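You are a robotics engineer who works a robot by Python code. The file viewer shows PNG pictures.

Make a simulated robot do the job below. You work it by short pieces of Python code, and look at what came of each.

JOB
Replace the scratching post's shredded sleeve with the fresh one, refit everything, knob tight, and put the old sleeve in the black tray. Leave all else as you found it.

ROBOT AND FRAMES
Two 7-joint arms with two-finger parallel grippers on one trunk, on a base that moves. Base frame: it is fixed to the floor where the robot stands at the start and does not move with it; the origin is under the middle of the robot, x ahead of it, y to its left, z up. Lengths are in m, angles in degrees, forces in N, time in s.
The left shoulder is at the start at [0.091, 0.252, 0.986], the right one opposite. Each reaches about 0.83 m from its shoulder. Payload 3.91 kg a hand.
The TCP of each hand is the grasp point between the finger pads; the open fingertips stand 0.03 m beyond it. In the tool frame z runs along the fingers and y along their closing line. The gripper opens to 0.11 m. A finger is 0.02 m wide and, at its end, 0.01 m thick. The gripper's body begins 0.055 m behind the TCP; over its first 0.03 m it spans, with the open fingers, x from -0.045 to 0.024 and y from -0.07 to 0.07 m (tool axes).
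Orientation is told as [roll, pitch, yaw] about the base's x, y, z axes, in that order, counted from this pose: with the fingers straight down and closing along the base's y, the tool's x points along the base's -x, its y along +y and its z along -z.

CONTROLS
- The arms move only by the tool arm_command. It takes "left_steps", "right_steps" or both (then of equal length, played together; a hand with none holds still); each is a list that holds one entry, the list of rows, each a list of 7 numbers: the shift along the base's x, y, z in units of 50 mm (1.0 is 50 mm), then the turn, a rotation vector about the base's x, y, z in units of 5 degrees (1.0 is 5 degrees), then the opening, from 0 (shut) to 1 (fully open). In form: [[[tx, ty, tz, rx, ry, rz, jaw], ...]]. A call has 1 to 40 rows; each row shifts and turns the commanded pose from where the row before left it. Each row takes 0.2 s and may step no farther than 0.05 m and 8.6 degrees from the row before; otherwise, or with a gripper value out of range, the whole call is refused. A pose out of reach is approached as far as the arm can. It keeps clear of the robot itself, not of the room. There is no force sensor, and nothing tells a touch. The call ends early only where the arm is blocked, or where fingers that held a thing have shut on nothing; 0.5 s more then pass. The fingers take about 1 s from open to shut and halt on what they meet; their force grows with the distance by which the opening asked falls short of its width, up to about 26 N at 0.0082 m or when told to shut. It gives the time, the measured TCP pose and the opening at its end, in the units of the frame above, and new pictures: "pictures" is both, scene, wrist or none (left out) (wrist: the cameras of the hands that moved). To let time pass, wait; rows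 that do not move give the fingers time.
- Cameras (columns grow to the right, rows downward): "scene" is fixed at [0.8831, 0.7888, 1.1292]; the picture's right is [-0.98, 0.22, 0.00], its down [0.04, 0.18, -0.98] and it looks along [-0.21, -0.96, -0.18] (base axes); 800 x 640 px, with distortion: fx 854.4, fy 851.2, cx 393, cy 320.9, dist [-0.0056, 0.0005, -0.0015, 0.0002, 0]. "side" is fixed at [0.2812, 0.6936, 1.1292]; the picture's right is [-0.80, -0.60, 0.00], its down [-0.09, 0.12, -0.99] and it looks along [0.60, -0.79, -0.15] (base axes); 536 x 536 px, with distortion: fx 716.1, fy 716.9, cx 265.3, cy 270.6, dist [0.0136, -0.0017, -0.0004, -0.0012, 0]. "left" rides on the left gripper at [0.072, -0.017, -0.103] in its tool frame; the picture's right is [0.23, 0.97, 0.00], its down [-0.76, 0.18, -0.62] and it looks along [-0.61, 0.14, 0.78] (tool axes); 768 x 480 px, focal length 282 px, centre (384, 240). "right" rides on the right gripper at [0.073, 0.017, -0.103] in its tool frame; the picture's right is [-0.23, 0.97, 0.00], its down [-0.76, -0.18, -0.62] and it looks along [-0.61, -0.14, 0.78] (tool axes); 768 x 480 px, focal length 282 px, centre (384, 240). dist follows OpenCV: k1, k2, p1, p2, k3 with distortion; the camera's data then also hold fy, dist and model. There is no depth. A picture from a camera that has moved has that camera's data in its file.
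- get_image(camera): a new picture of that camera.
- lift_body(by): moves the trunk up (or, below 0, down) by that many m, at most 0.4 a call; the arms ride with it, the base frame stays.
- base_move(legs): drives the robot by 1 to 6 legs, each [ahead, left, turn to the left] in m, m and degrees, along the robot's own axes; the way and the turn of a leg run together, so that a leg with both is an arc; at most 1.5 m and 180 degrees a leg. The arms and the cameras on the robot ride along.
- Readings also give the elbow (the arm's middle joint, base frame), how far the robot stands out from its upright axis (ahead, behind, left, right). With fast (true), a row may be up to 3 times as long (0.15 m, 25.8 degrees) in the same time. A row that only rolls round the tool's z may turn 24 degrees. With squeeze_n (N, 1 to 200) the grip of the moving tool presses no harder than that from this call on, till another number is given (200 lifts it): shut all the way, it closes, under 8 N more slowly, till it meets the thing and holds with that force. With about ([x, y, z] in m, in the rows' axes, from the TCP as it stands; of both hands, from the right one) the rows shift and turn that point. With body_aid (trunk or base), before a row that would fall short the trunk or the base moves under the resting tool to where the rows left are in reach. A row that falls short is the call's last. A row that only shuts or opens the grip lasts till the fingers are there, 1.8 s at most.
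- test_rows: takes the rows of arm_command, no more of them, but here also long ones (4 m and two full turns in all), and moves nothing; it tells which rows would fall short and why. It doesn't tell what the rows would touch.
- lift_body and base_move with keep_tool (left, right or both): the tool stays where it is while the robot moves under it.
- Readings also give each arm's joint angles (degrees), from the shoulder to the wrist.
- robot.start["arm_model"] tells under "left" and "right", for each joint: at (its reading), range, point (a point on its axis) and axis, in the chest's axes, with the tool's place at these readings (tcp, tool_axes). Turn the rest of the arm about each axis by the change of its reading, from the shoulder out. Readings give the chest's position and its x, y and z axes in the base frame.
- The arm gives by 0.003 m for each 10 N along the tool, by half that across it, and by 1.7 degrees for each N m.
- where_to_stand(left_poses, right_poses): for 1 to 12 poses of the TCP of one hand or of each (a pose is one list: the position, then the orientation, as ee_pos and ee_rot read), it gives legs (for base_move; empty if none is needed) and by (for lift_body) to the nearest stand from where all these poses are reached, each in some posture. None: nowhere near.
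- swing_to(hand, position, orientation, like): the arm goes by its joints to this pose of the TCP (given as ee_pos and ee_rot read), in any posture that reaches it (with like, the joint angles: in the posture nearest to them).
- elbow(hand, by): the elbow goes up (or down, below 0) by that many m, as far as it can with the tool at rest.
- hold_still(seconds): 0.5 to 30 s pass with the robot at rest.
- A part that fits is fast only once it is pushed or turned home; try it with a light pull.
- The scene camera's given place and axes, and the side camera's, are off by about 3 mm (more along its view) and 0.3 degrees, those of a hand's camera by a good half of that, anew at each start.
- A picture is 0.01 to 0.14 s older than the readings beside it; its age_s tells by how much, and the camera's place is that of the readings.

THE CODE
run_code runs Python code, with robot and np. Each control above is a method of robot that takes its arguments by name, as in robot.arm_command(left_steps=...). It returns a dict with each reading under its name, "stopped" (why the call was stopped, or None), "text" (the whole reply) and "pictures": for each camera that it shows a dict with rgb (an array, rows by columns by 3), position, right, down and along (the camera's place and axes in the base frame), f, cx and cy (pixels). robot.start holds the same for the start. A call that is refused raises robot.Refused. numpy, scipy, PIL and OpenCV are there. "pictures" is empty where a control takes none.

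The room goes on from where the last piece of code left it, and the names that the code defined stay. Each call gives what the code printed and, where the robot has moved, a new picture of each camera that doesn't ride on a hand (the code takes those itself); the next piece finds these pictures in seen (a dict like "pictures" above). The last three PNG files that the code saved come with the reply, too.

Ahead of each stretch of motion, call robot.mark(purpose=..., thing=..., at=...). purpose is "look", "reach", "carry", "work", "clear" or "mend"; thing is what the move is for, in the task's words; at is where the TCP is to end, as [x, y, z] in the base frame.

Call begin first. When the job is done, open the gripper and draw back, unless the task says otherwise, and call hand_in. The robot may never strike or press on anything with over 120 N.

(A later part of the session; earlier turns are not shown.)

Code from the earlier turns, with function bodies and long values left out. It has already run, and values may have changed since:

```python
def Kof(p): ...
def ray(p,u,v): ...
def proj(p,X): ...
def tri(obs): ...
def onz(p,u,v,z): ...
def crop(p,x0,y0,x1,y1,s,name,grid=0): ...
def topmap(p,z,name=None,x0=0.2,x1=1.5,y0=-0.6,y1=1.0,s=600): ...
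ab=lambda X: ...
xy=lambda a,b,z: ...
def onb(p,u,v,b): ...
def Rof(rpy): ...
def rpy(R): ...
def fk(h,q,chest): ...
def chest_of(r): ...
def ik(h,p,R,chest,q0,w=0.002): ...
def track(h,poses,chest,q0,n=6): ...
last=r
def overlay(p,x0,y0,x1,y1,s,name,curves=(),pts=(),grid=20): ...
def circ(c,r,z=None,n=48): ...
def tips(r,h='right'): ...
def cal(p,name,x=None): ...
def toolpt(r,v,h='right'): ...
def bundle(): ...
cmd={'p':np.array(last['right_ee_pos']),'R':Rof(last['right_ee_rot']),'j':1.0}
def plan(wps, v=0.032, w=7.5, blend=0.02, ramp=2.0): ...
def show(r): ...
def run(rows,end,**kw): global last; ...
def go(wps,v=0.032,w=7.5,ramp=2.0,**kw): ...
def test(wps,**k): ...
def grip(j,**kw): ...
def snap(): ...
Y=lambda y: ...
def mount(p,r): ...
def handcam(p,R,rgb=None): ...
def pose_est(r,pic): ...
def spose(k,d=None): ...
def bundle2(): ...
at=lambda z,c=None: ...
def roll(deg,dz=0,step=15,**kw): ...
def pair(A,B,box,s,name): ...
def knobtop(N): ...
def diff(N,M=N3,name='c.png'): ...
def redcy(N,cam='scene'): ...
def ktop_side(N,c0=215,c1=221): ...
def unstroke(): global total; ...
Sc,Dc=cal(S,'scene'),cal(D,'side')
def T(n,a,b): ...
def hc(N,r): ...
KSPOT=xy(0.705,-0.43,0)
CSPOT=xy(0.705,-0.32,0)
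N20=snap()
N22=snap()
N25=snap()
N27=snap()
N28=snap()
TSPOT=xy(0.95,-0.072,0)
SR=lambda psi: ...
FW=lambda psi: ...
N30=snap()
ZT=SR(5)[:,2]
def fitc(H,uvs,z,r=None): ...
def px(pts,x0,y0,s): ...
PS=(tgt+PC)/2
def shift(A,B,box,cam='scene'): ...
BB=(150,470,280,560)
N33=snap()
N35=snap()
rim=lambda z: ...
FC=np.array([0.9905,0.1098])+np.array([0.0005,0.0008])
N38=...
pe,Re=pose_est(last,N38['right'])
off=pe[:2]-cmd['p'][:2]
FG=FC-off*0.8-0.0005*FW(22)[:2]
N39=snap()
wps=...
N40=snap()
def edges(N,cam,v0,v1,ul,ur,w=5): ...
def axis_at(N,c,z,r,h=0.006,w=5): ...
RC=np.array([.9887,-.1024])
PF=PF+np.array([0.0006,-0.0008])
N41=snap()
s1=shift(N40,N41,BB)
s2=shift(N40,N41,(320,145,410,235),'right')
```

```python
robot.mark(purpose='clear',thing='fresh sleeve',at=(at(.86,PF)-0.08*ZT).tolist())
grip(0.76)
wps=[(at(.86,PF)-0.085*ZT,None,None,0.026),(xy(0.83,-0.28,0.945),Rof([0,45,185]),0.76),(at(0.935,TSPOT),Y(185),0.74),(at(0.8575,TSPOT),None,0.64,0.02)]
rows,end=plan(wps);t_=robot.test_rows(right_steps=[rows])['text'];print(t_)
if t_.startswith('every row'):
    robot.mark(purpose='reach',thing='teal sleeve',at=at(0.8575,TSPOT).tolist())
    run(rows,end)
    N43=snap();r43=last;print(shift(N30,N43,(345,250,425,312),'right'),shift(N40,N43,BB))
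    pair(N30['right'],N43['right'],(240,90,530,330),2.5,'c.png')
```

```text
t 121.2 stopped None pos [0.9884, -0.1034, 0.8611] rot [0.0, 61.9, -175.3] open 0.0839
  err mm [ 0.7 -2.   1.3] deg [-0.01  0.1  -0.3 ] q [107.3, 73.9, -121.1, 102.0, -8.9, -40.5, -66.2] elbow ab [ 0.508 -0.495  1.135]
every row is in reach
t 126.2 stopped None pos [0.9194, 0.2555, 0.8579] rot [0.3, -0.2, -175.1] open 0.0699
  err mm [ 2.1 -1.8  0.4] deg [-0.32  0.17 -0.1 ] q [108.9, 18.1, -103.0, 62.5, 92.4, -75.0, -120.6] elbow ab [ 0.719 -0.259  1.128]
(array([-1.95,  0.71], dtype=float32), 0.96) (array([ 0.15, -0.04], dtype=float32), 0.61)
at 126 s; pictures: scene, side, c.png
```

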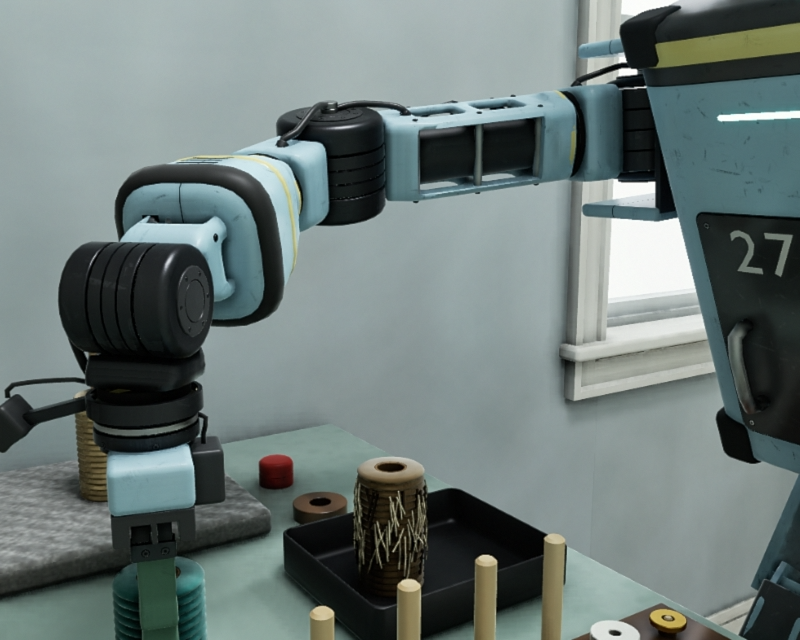

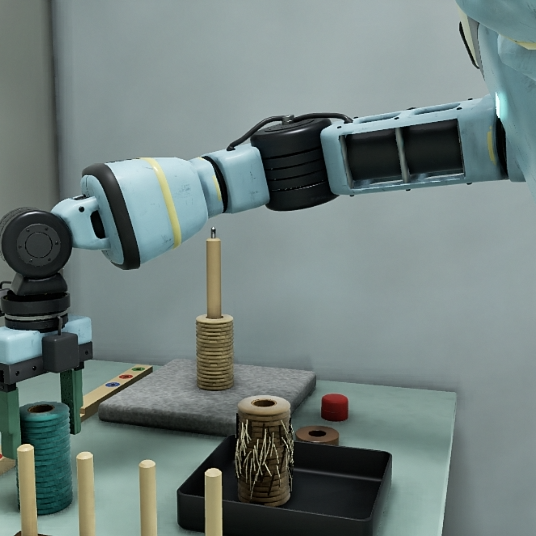

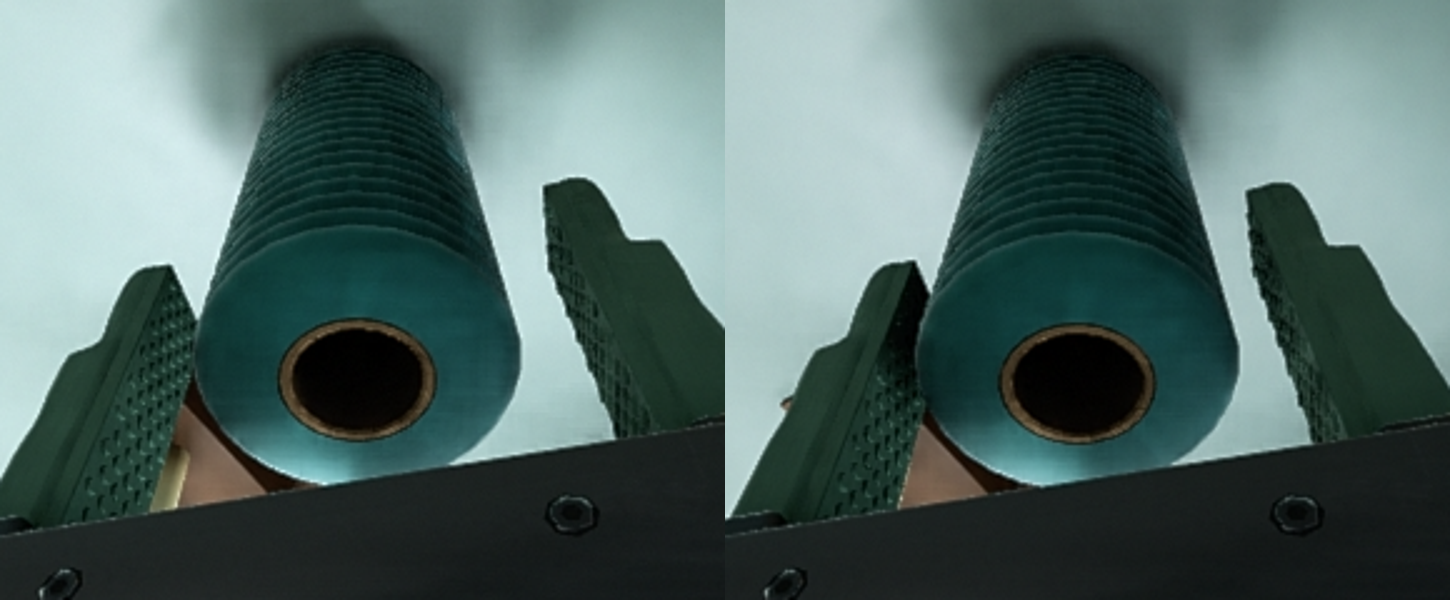

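```python
grip(0.0)
N44=snap()
PT=np.array([0.9884,-0.1010])+np.array([0.0006,0.0003])
robot.mark(purpose='carry',thing='teal sleeve',at=at(0.993,PT).tolist())
go([(at(0.94,TSPOT),None,None,0.026),(xy(0.935,-0.17,1.08),None,None),(xy(0.908,-0.33,1.15),None,None),(at(1.15,PT),None,None,0.025),(at(1.139,PT),None,None,0.01)])
N45=snap();r45=last
Xr=np.mean([axis_at(N45,RC,z,.011)[0] for z in (0.97,0.985,1.0)],0);print('rod',Xr)
for z in (1.05,1.062,1.074,1.086): print('sleeve',axis_at(N45,RC,z,.027))
for z in (1.058,1.07,1.082): print('sleeve when taken off',axis_at(N28,RC,z,.027))
pair(N28['right'],N45['right'],(240,90,530,330),2.5,'c.png')
overlay(cal(N45['scene'],'scene'),30,120,160,300,5,'a.png',[circ(at(1.043,RC),.028),circ(at(1.144,RC),.028)],grid=10);overlay(cal(N45['side'],'side'),170,135,260,255,7,'b.png',[circ(at(1.043,RC),.028),circ(at(1.144,RC),.028)],grid=10)
```

```text
t 127.2 stopped None pos [0.9196, 0.2545, 0.8587] rot [0.3, -0.2, -175.1] open 0.0557
  err mm [ 2.3 -2.8  1.2] deg [-0.32  0.17 -0.1 ] q [109.0, 18.1, -103.0, 62.6, 92.4, -75.1, -120.6] elbow ab [ 0.718 -0.259  1.128]
t 131.9 stopped None pos [0.9914, -0.1031, 1.1398] rot [0.3, -0.2, -175.1] open 0.0557
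  err mm [ 2.4 -2.4  0.8] deg [-0.32  0.17 -0.1 ] q [136.7, 53.5, -97.8, 59.6, 96.2, -105.8, -159.3] elbow ab [ 0.6   -0.435  1.245]
rod [ 0.9881 -0.1032  0.9853]
sleeve (array([ 0.9888, -0.0997,  1.0502]), array([56.2, 54.1]))
sleeve (array([ 0.9889, -0.0997,  1.0622]), array([55.7, 54.2]))
sleeve (array([ 0.9905, -0.1016,  1.0739]), array([53.2, 54.6]))
sleeve (array([ 0.9901, -0.1014,  1.086 ]), array([53.7, 54.9]))
sleeve when taken off (array([ 0.9879, -0.0996,  1.0584]), array([55.8, 54.2]))
sleeve when taken off (array([ 0.988 , -0.0991,  1.0706]), array([55.5, 53.6]))
sleeve when taken off (array([ 0.9883, -0.0996,  1.0823]), array([55.5, 54.1]))
at 132 s; pictures: scene, side, c.png, a.png, b.png
```

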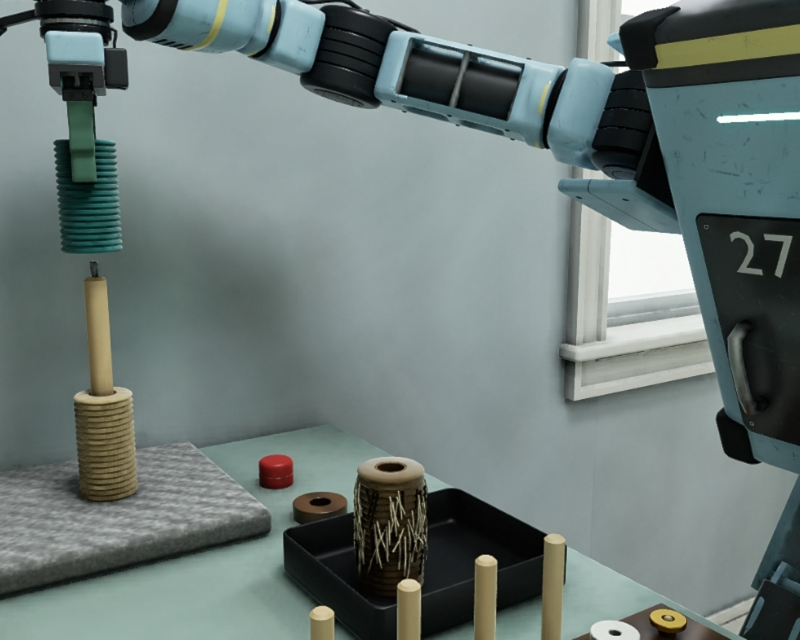

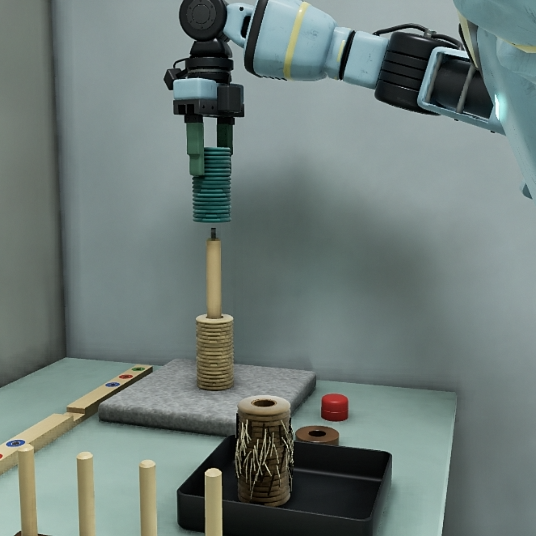

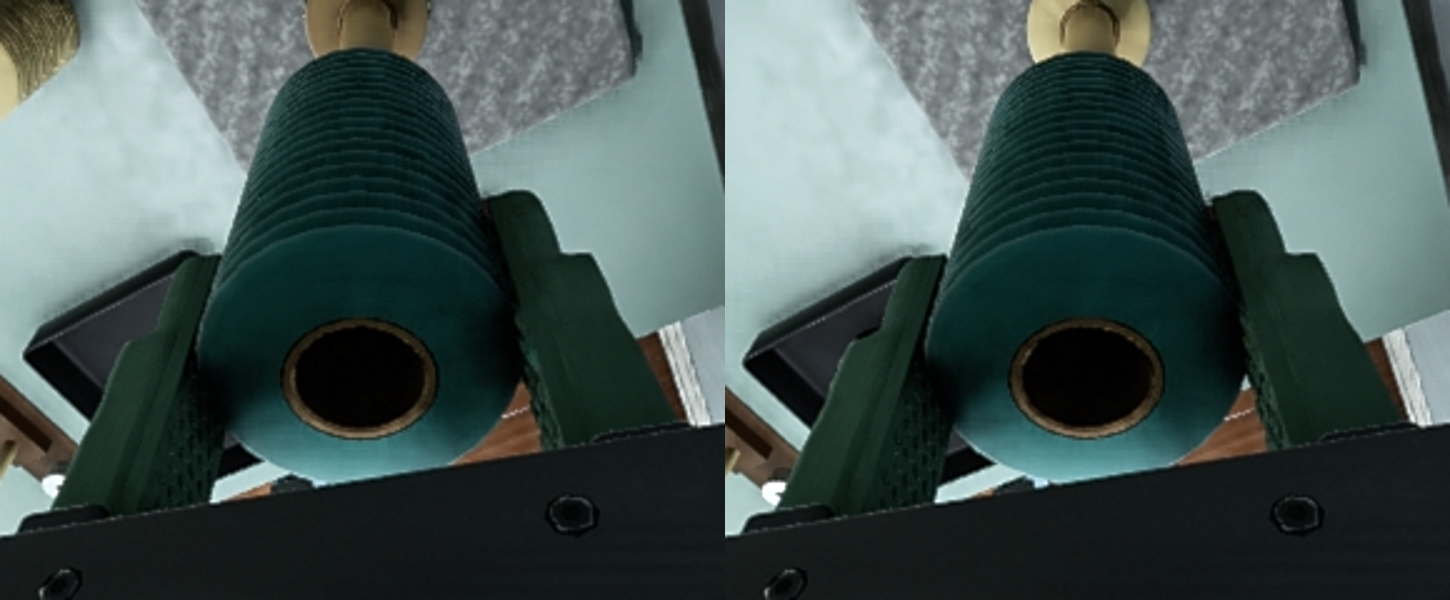

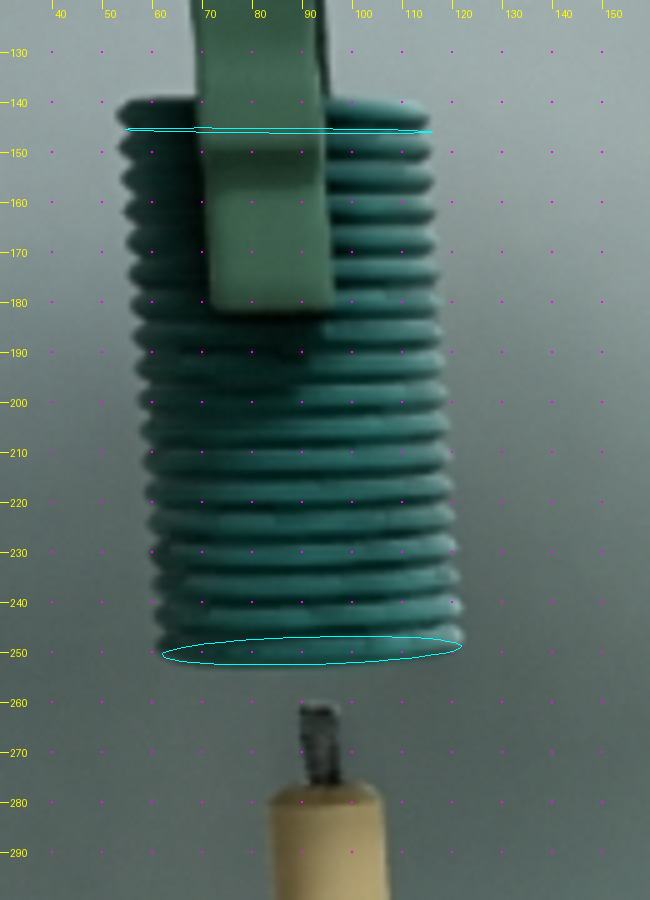

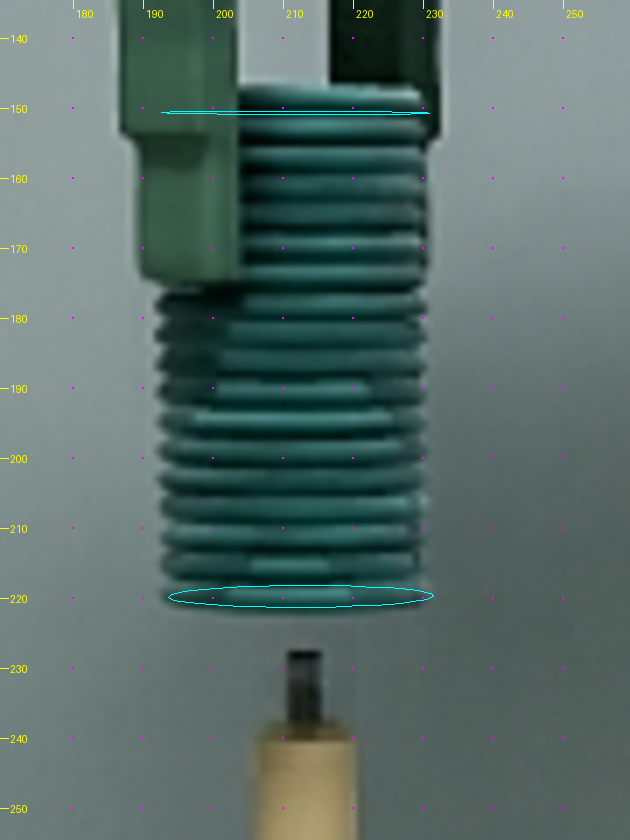

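```python
PT=PT+np.array([-0.001,-0.0012])
go([(at(1.125,PT),None,None,0.008),(at(1.09,PT),None,None,0.007)])
N46=snap()
s1=shift(N45,N46,BB);s2=shift(N45,N46,(345,210,425,275),'right');print(s1,s2)
pair(N45['right'],N46['right'],(240,90,530,330),2.5,'c.png')
if np.abs(s1[0]).max()<0.8 and np.abs(s2[0]).max()<2 and abs(last['right_ee_pos'][2]-1.09)<0.0035:
    go([(at(1.006,PT+[0,0.0005]),None,None,0.016),(at(0.9925,PT+[0,0.0005]),None,None,0.006)])
    N47=snap();r47=last;print(shift(N45,N47,BB))
    pair(N27['right'],N47['right'],(240,90,530,330),2.5,'c.png')
    pair(N27['scene'],N47['scene'],(40,260,160,420),5,'a.png')
```

```text
t 133.9 stopped None pos [0.9889, -0.1042, 1.0909] rot [0.2, 0.4, -175.1] open 0.0557
  err mm [ 0.9 -2.3  0.9] deg [-0.16 -0.42 -0.1 ] q [133.1, 57.2, -99.7, 66.0, 96.4, -99.6, -156.9] elbow ab [ 0.591 -0.447  1.223]
(array([-0.02,  0.01], dtype=float32), 1.0) (array([ 0.11, -0.09], dtype=float32), 0.96)
t 136.2 stopped None pos [0.9893, -0.1037, 0.9956] rot [0.3, 0.0, -175.1] open 0.0557
  err mm [ 1.3 -2.3  3.1] deg [-0.3  -0.03 -0.1 ] q [122.7, 59.2, -101.2, 69.3, 95.3, -88.4, -155.7] elbow ab [ 0.59  -0.454  1.193]
(array([-0.02, -0.01], dtype=float32), 1.0)
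at 136 s; pictures: scene, side, c.png, a.png
```

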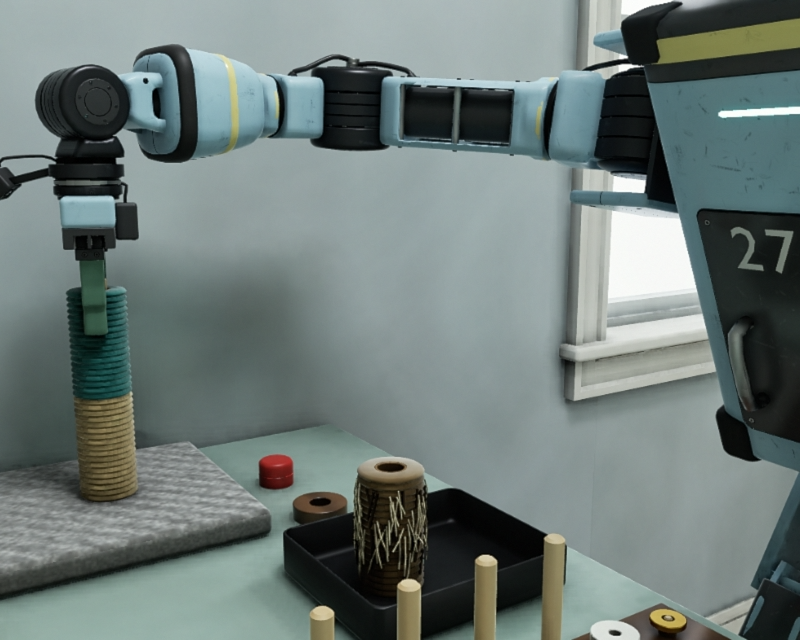

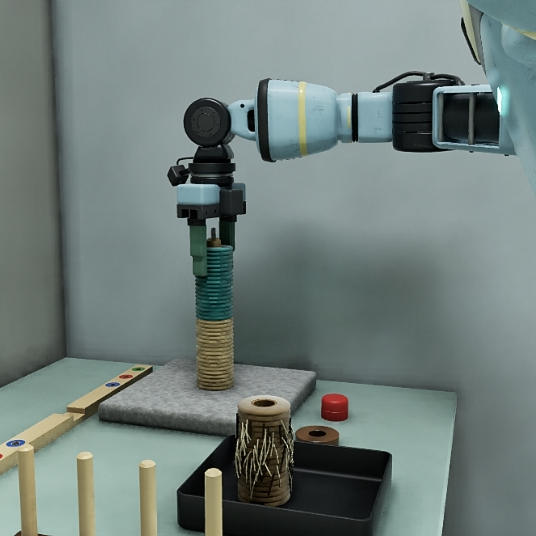

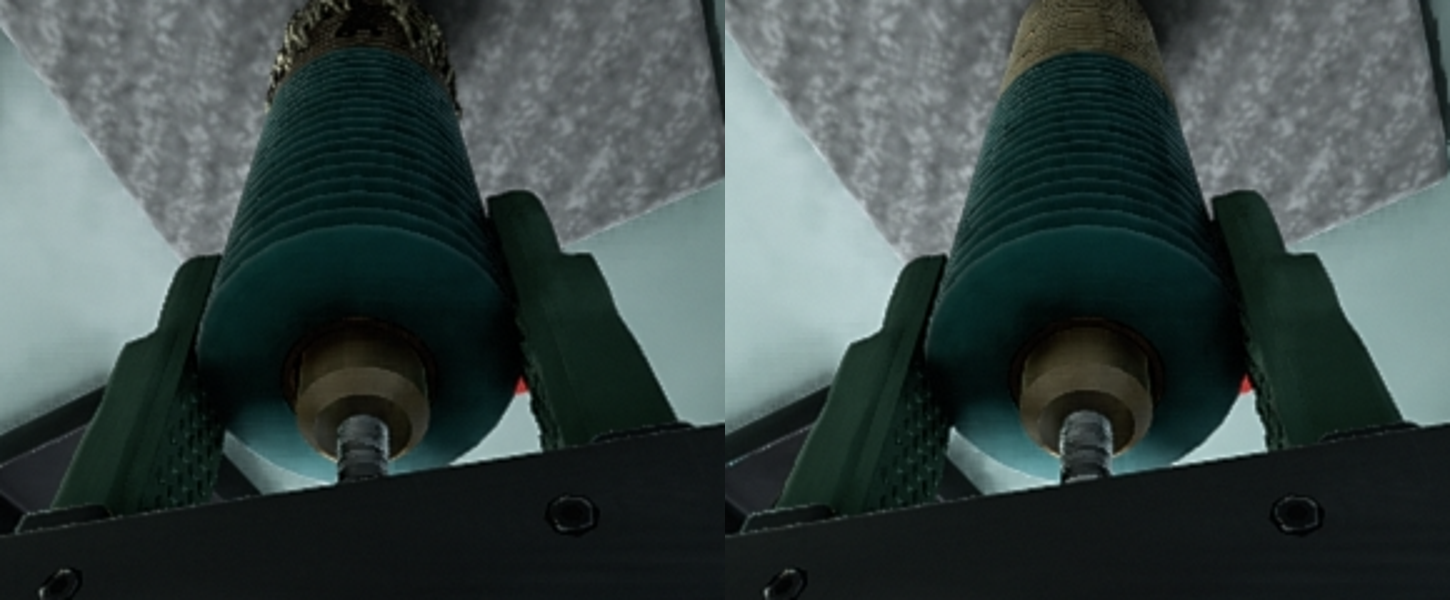

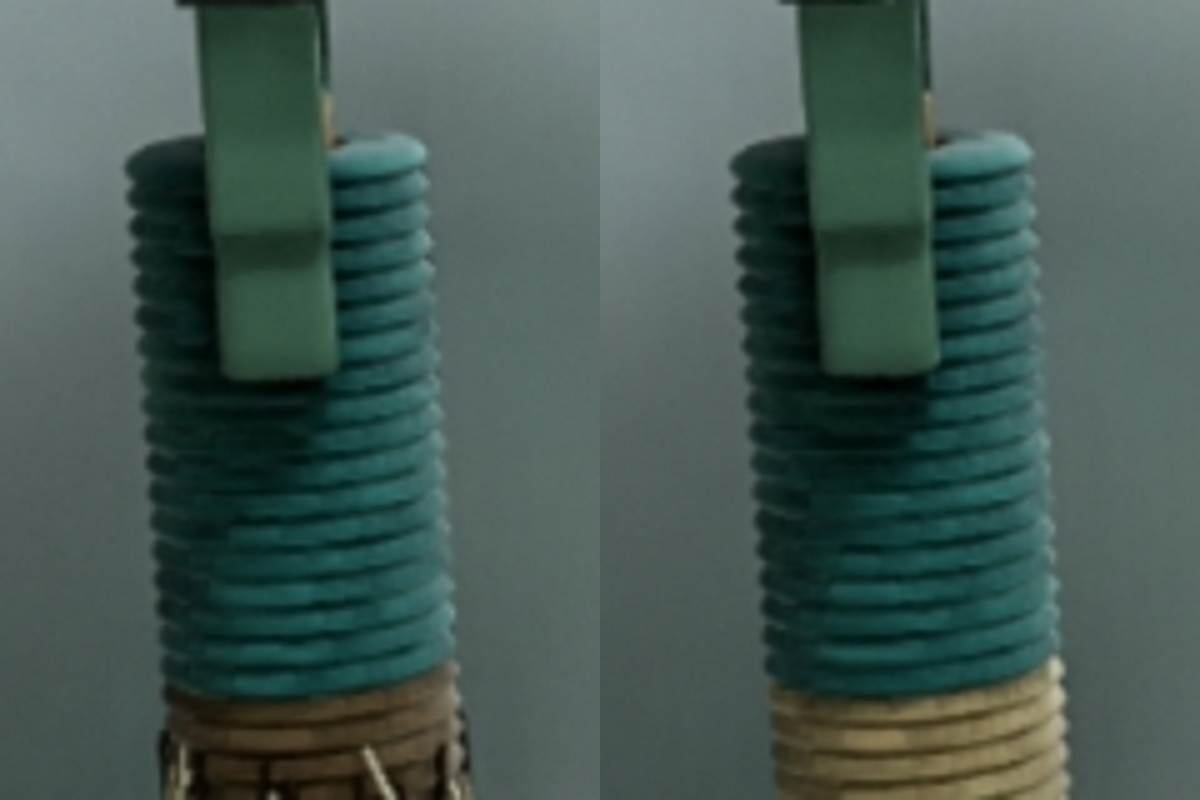

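```python
robot.mark(purpose='clear',thing='teal sleeve',at=at(1.08,PT).tolist())
grip(0.7)
robot.mark(purpose='reach',thing='wooden cap',at=at(0.7925,CSPOT).tolist())
go([(at(1.082,PT),None,None,0.026),(xy(0.755,-0.35,1.075),None,None),(at(0.96,CSPOT),None,0.68),(at(0.815,CSPOT),None,None),(at(0.7925,CSPOT),None,0.64,0.01)])
N48=snap();r48=last;print(shift(N25,N48,(345,170,425,240),'right'))
pair(N25['right'],N48['right'],(260,100,500,300),3,'a.png')
```

```text
t 137.0 stopped None pos [0.9902, -0.1043, 0.9926] rot [0.3, 0.0, -175.1] open 0.0771
  err mm [ 2.2 -2.9  0.1] deg [-0.3  -0.03 -0.1 ] q [122.6, 59.2, -101.3, 69.5, 95.2, -88.2, -155.6] elbow ab [ 0.586 -0.453  1.19 ]
t 141.7 stopped None pos [0.7742, -0.0617, 0.7931] rot [0.3, -0.3, -175.1] open 0.0709
  err mm [ 2.3 -2.1  0.6] deg [-0.32  0.27 -0.1 ] q [110.0, 74.4, -119.8, 117.1, 72.2, -61.2, -117.7] elbow ab [ 0.509 -0.495  1.141]
(array([-0.72,  1.49], dtype=float32), 0.96)
at 142 s; pictures: scene, side, a.png
```

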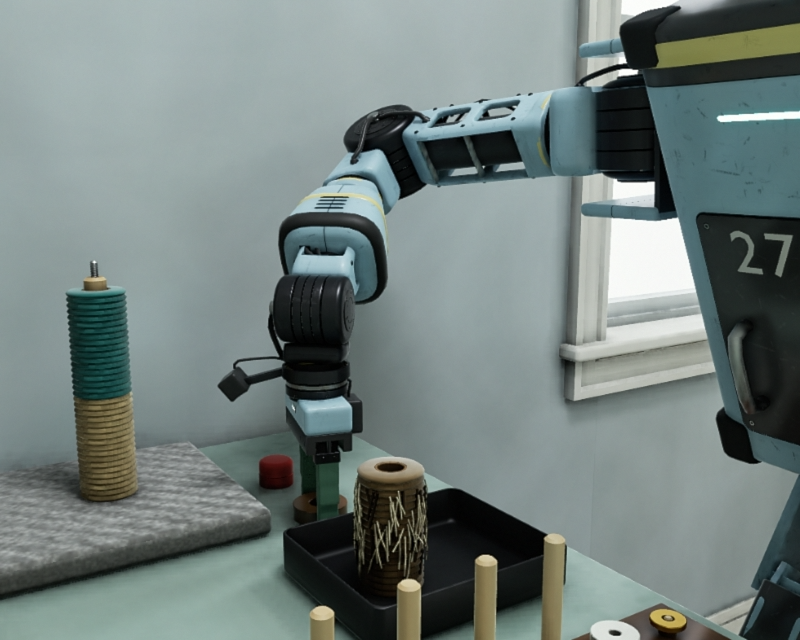

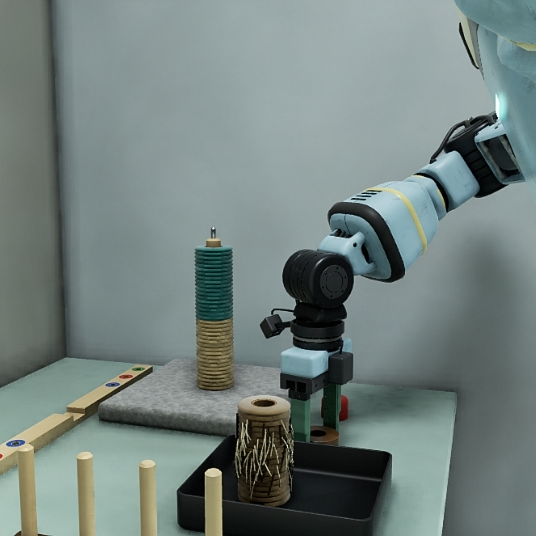

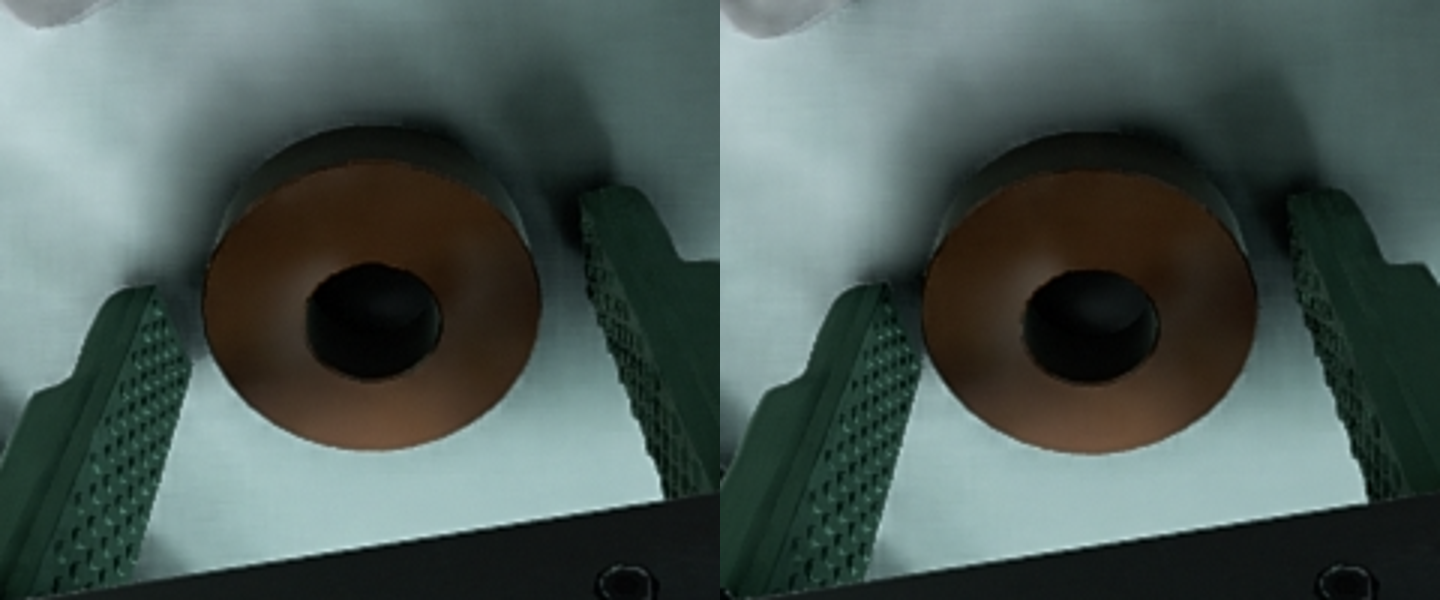

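```python
grip(0.0)
N49=snap()
PCAP=np.array([0.9886,-0.1016])
robot.mark(purpose='carry',thing='wooden cap',at=at(1.036,PCAP).tolist())
go([(at(0.97,CSPOT),None,None),(xy(0.755,-0.35,1.088),None,None),(at(1.088,PCAP),None,None,0.028),(at(1.055,PCAP),None,None,0.01)])
N50=snap();r50=last
overlay(cal(N50['scene'],'scene'),40,220,150,320,8,'a.png',[circ(at(1.0225,RC),.028),circ(at(1.0385,RC),.028),circ(at(1.012,RC),.0108)],grid=10);overlay(cal(N50['side'],'side'),170,200,260,270,10,'b.png',[circ(at(1.0225,RC),.028),circ(at(1.0385,RC),.028),circ(at(1.012,RC),.0108)],grid=10)
pair(N22['right'],N50['right'],(280,100,480,300),3.5,'c.png')
```

```text
t 142.7 stopped None pos [0.7741, -0.0618, 0.7933] rot [0.3, -0.3, -175.1] open 0.055
  err mm [ 2.2 -2.2  0.8] deg [-0.32  0.27 -0.1 ] q [109.9, 74.4, -119.7, 117.1, 72.2, -61.2, -117.7] elbow ab [ 0.509 -0.495  1.141]
t 147.4 stopped None pos [0.9917, -0.1035, 1.0544] rot [0.3, -0.3, -175.1] open 0.055
  err mm [ 3.1 -1.9 -0.6] deg [-0.32  0.27 -0.1 ] q [129.1, 57.9, -100.0, 67.0, 96.2, -96.0, -156.5] elbow ab [ 0.59  -0.449  1.214]
at 147 s; pictures: scene, side, a.png, b.png, c.png
```

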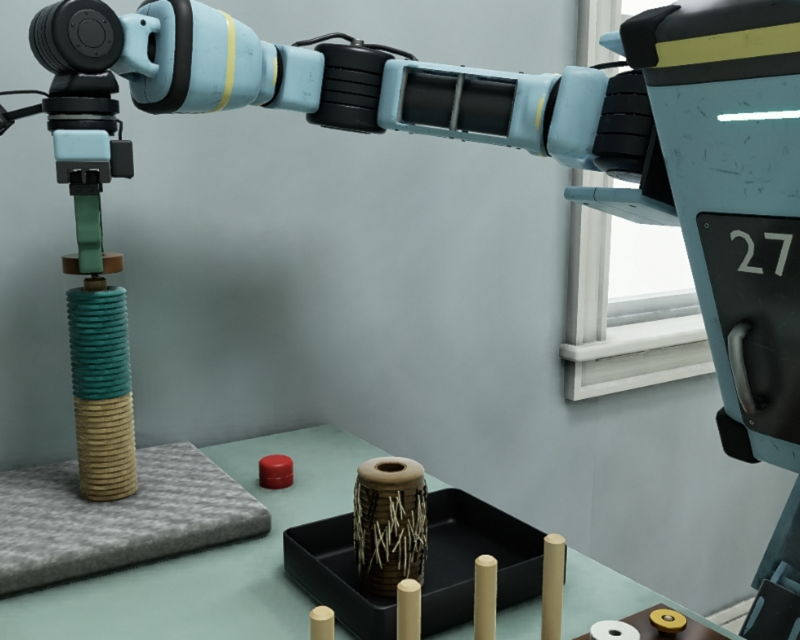

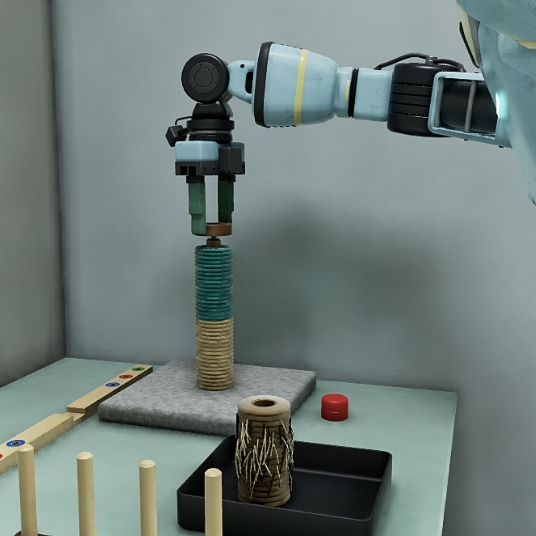

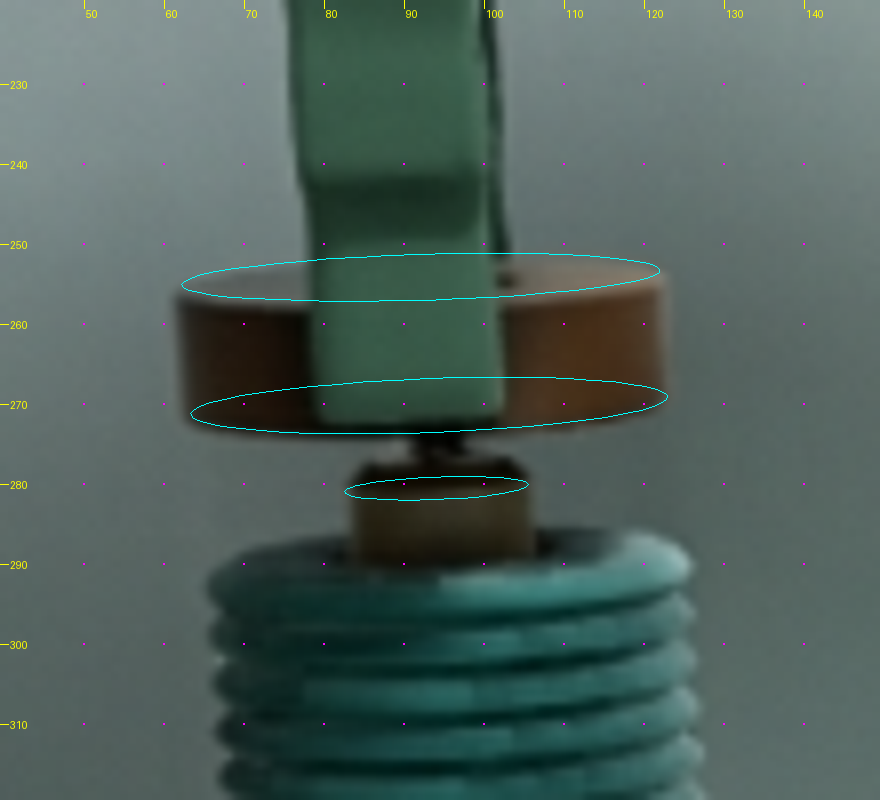

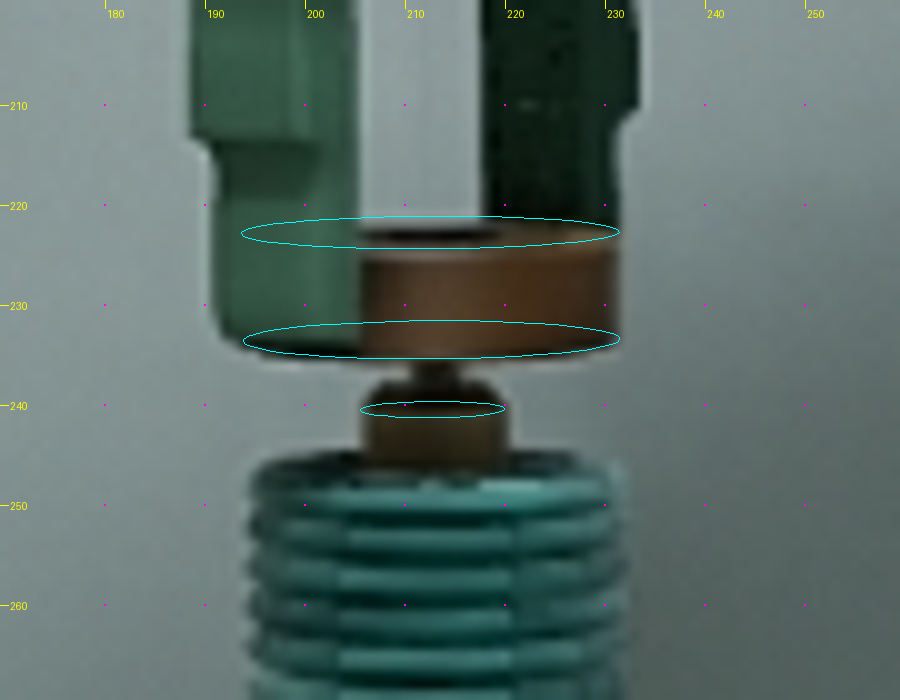

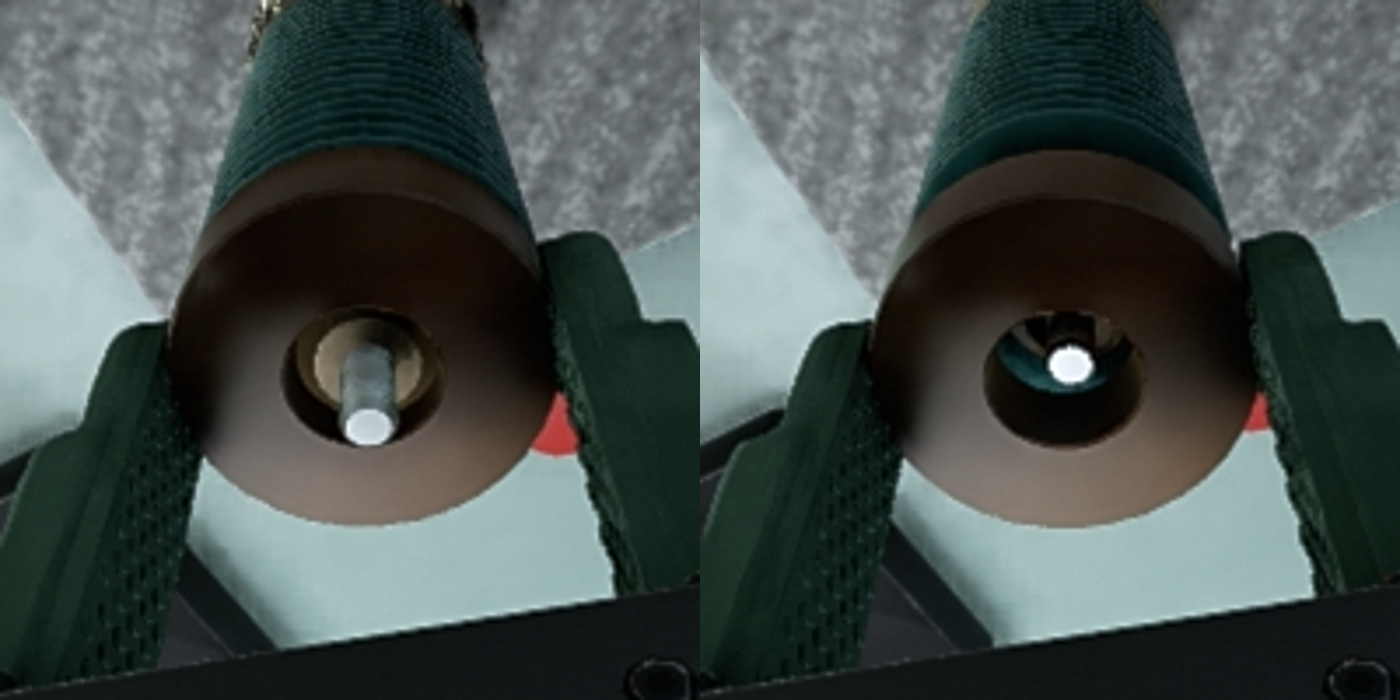

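```python
PCAP=PCAP+[-0.0007,-0.0007]
go([(at(1.051,PCAP),None,None,0.005),(at(1.036,PCAP),None,None,0.006)])
N51=snap();r51=last;print(shift(N45,N51,BB))
pair(N22['right'],N51['right'],(280,100,480,300),3.5,'c.png')
pair(N22['scene'],N51['scene'],(50,240,140,320),8,'a.png')
```

```text
t 148.9 stopped None pos [0.9885, -0.105, 1.0373] rot [0.3, -0.2, -175.1] open 0.055
  err mm [ 0.6 -2.7  1.3] deg [-0.32  0.17 -0.1 ] q [127.2, 58.7, -99.9, 68.2, 95.7, -94.1, -156.2] elbow ab [ 0.585 -0.454  1.204]
(array([-0.01, -0.01], dtype=float32), 1.0)
at 149 s; pictures: scene, side, c.png, a.png
```

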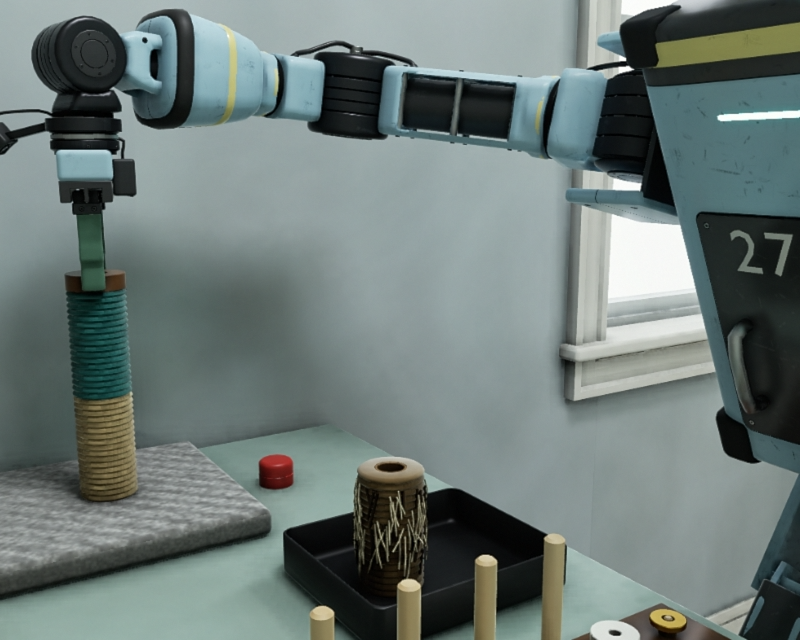

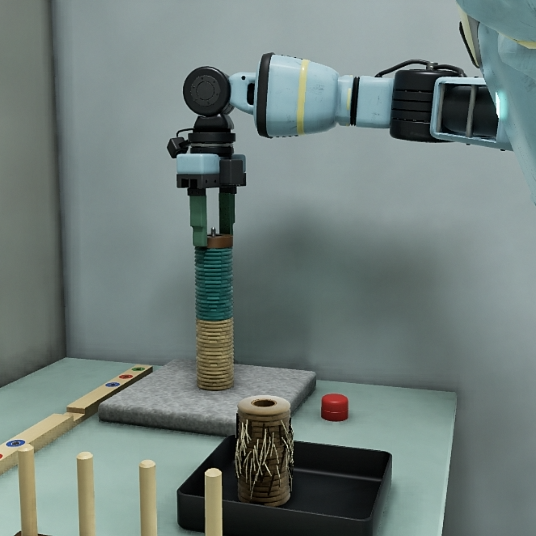

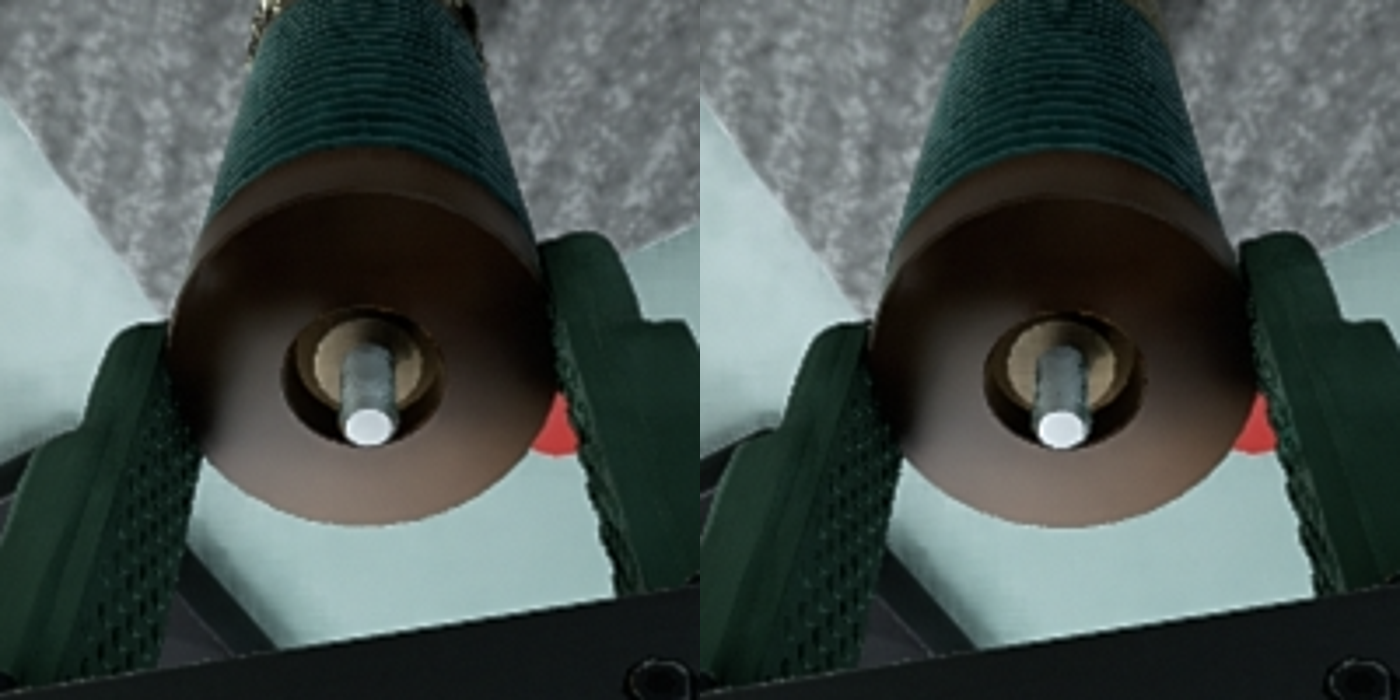

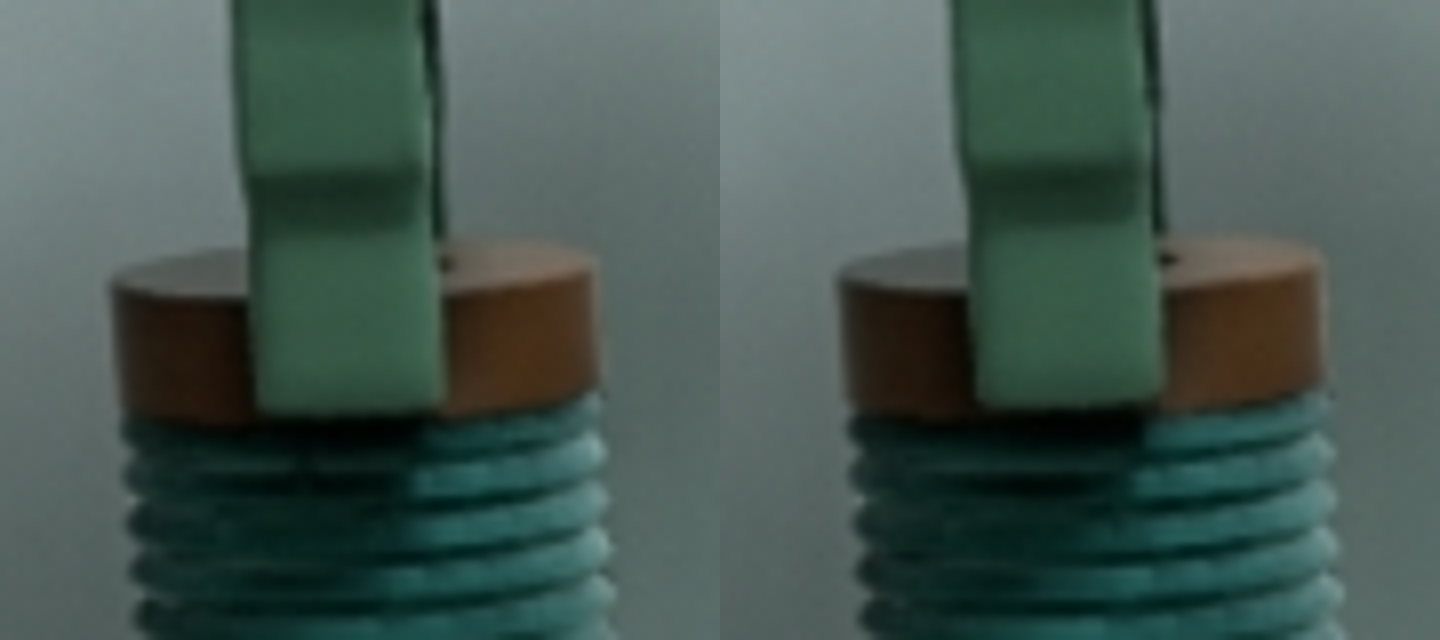

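```python
robot.mark(purpose='clear',thing='wooden cap',at=at(1.082,PCAP).tolist())
grip(0.68)
KG=KSPOT[:2]+np.array([-0.0014,0.0002])
robot.mark(purpose='reach',thing='knob',at=at(0.7955,KG).tolist())
go([(at(1.084,PCAP),None,None,0.024),(xy(0.75,-0.432,1.075),None,0.6),(at(0.96,KG),None,0.55),(at(0.82,KG),None,None),(at(0.7955,KG),None,0.5,0.01)])
N52=snap();r52=last
pair(N20['right'],N52['right'],(280,100,480,300),3.5,'a.png')
overlay(cal(N52['scene'],'scene'),50,240,140,310,10,'b.png',[circ(at(1.0195,RC),.028),circ(at(1.031,RC),.004)],grid=10)
Hc=cal(handcam(at(0.796,KG),Y(185),N52['right']['rgb']),'right')
overlay(Hc,320,140,450,270,7,'c.png',[circ(at(.760,KG),.0193),circ(at(.787,KG),.0193)],grid=10)
```

```text
t 149.4 stopped None pos [0.9885, -0.1051, 1.0372] rot [0.3, -0.3, -175.1] open 0.0751
  err mm [ 0.6 -2.8  1.2] deg [-0.32  0.27 -0.1 ] q [127.2, 58.7, -99.9, 68.2, 95.7, -94.1, -156.2] elbow ab [ 0.585 -0.454  1.204]
t 154.0 stopped None pos [0.8099, -0.1641, 0.7983] rot [-0.1, -0.1, -175.1] open 0.0542
  err mm [ 1.7 -1.4  2.8] deg [ 0.09  0.11 -0.1 ] q [112.3, 84.0, -120.2, 105.6, 80.4, -59.5, -141.1] elbow ab [ 0.452 -0.513  1.147]
at 154 s; pictures: scene, side, a.png, b.png, c.png
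```

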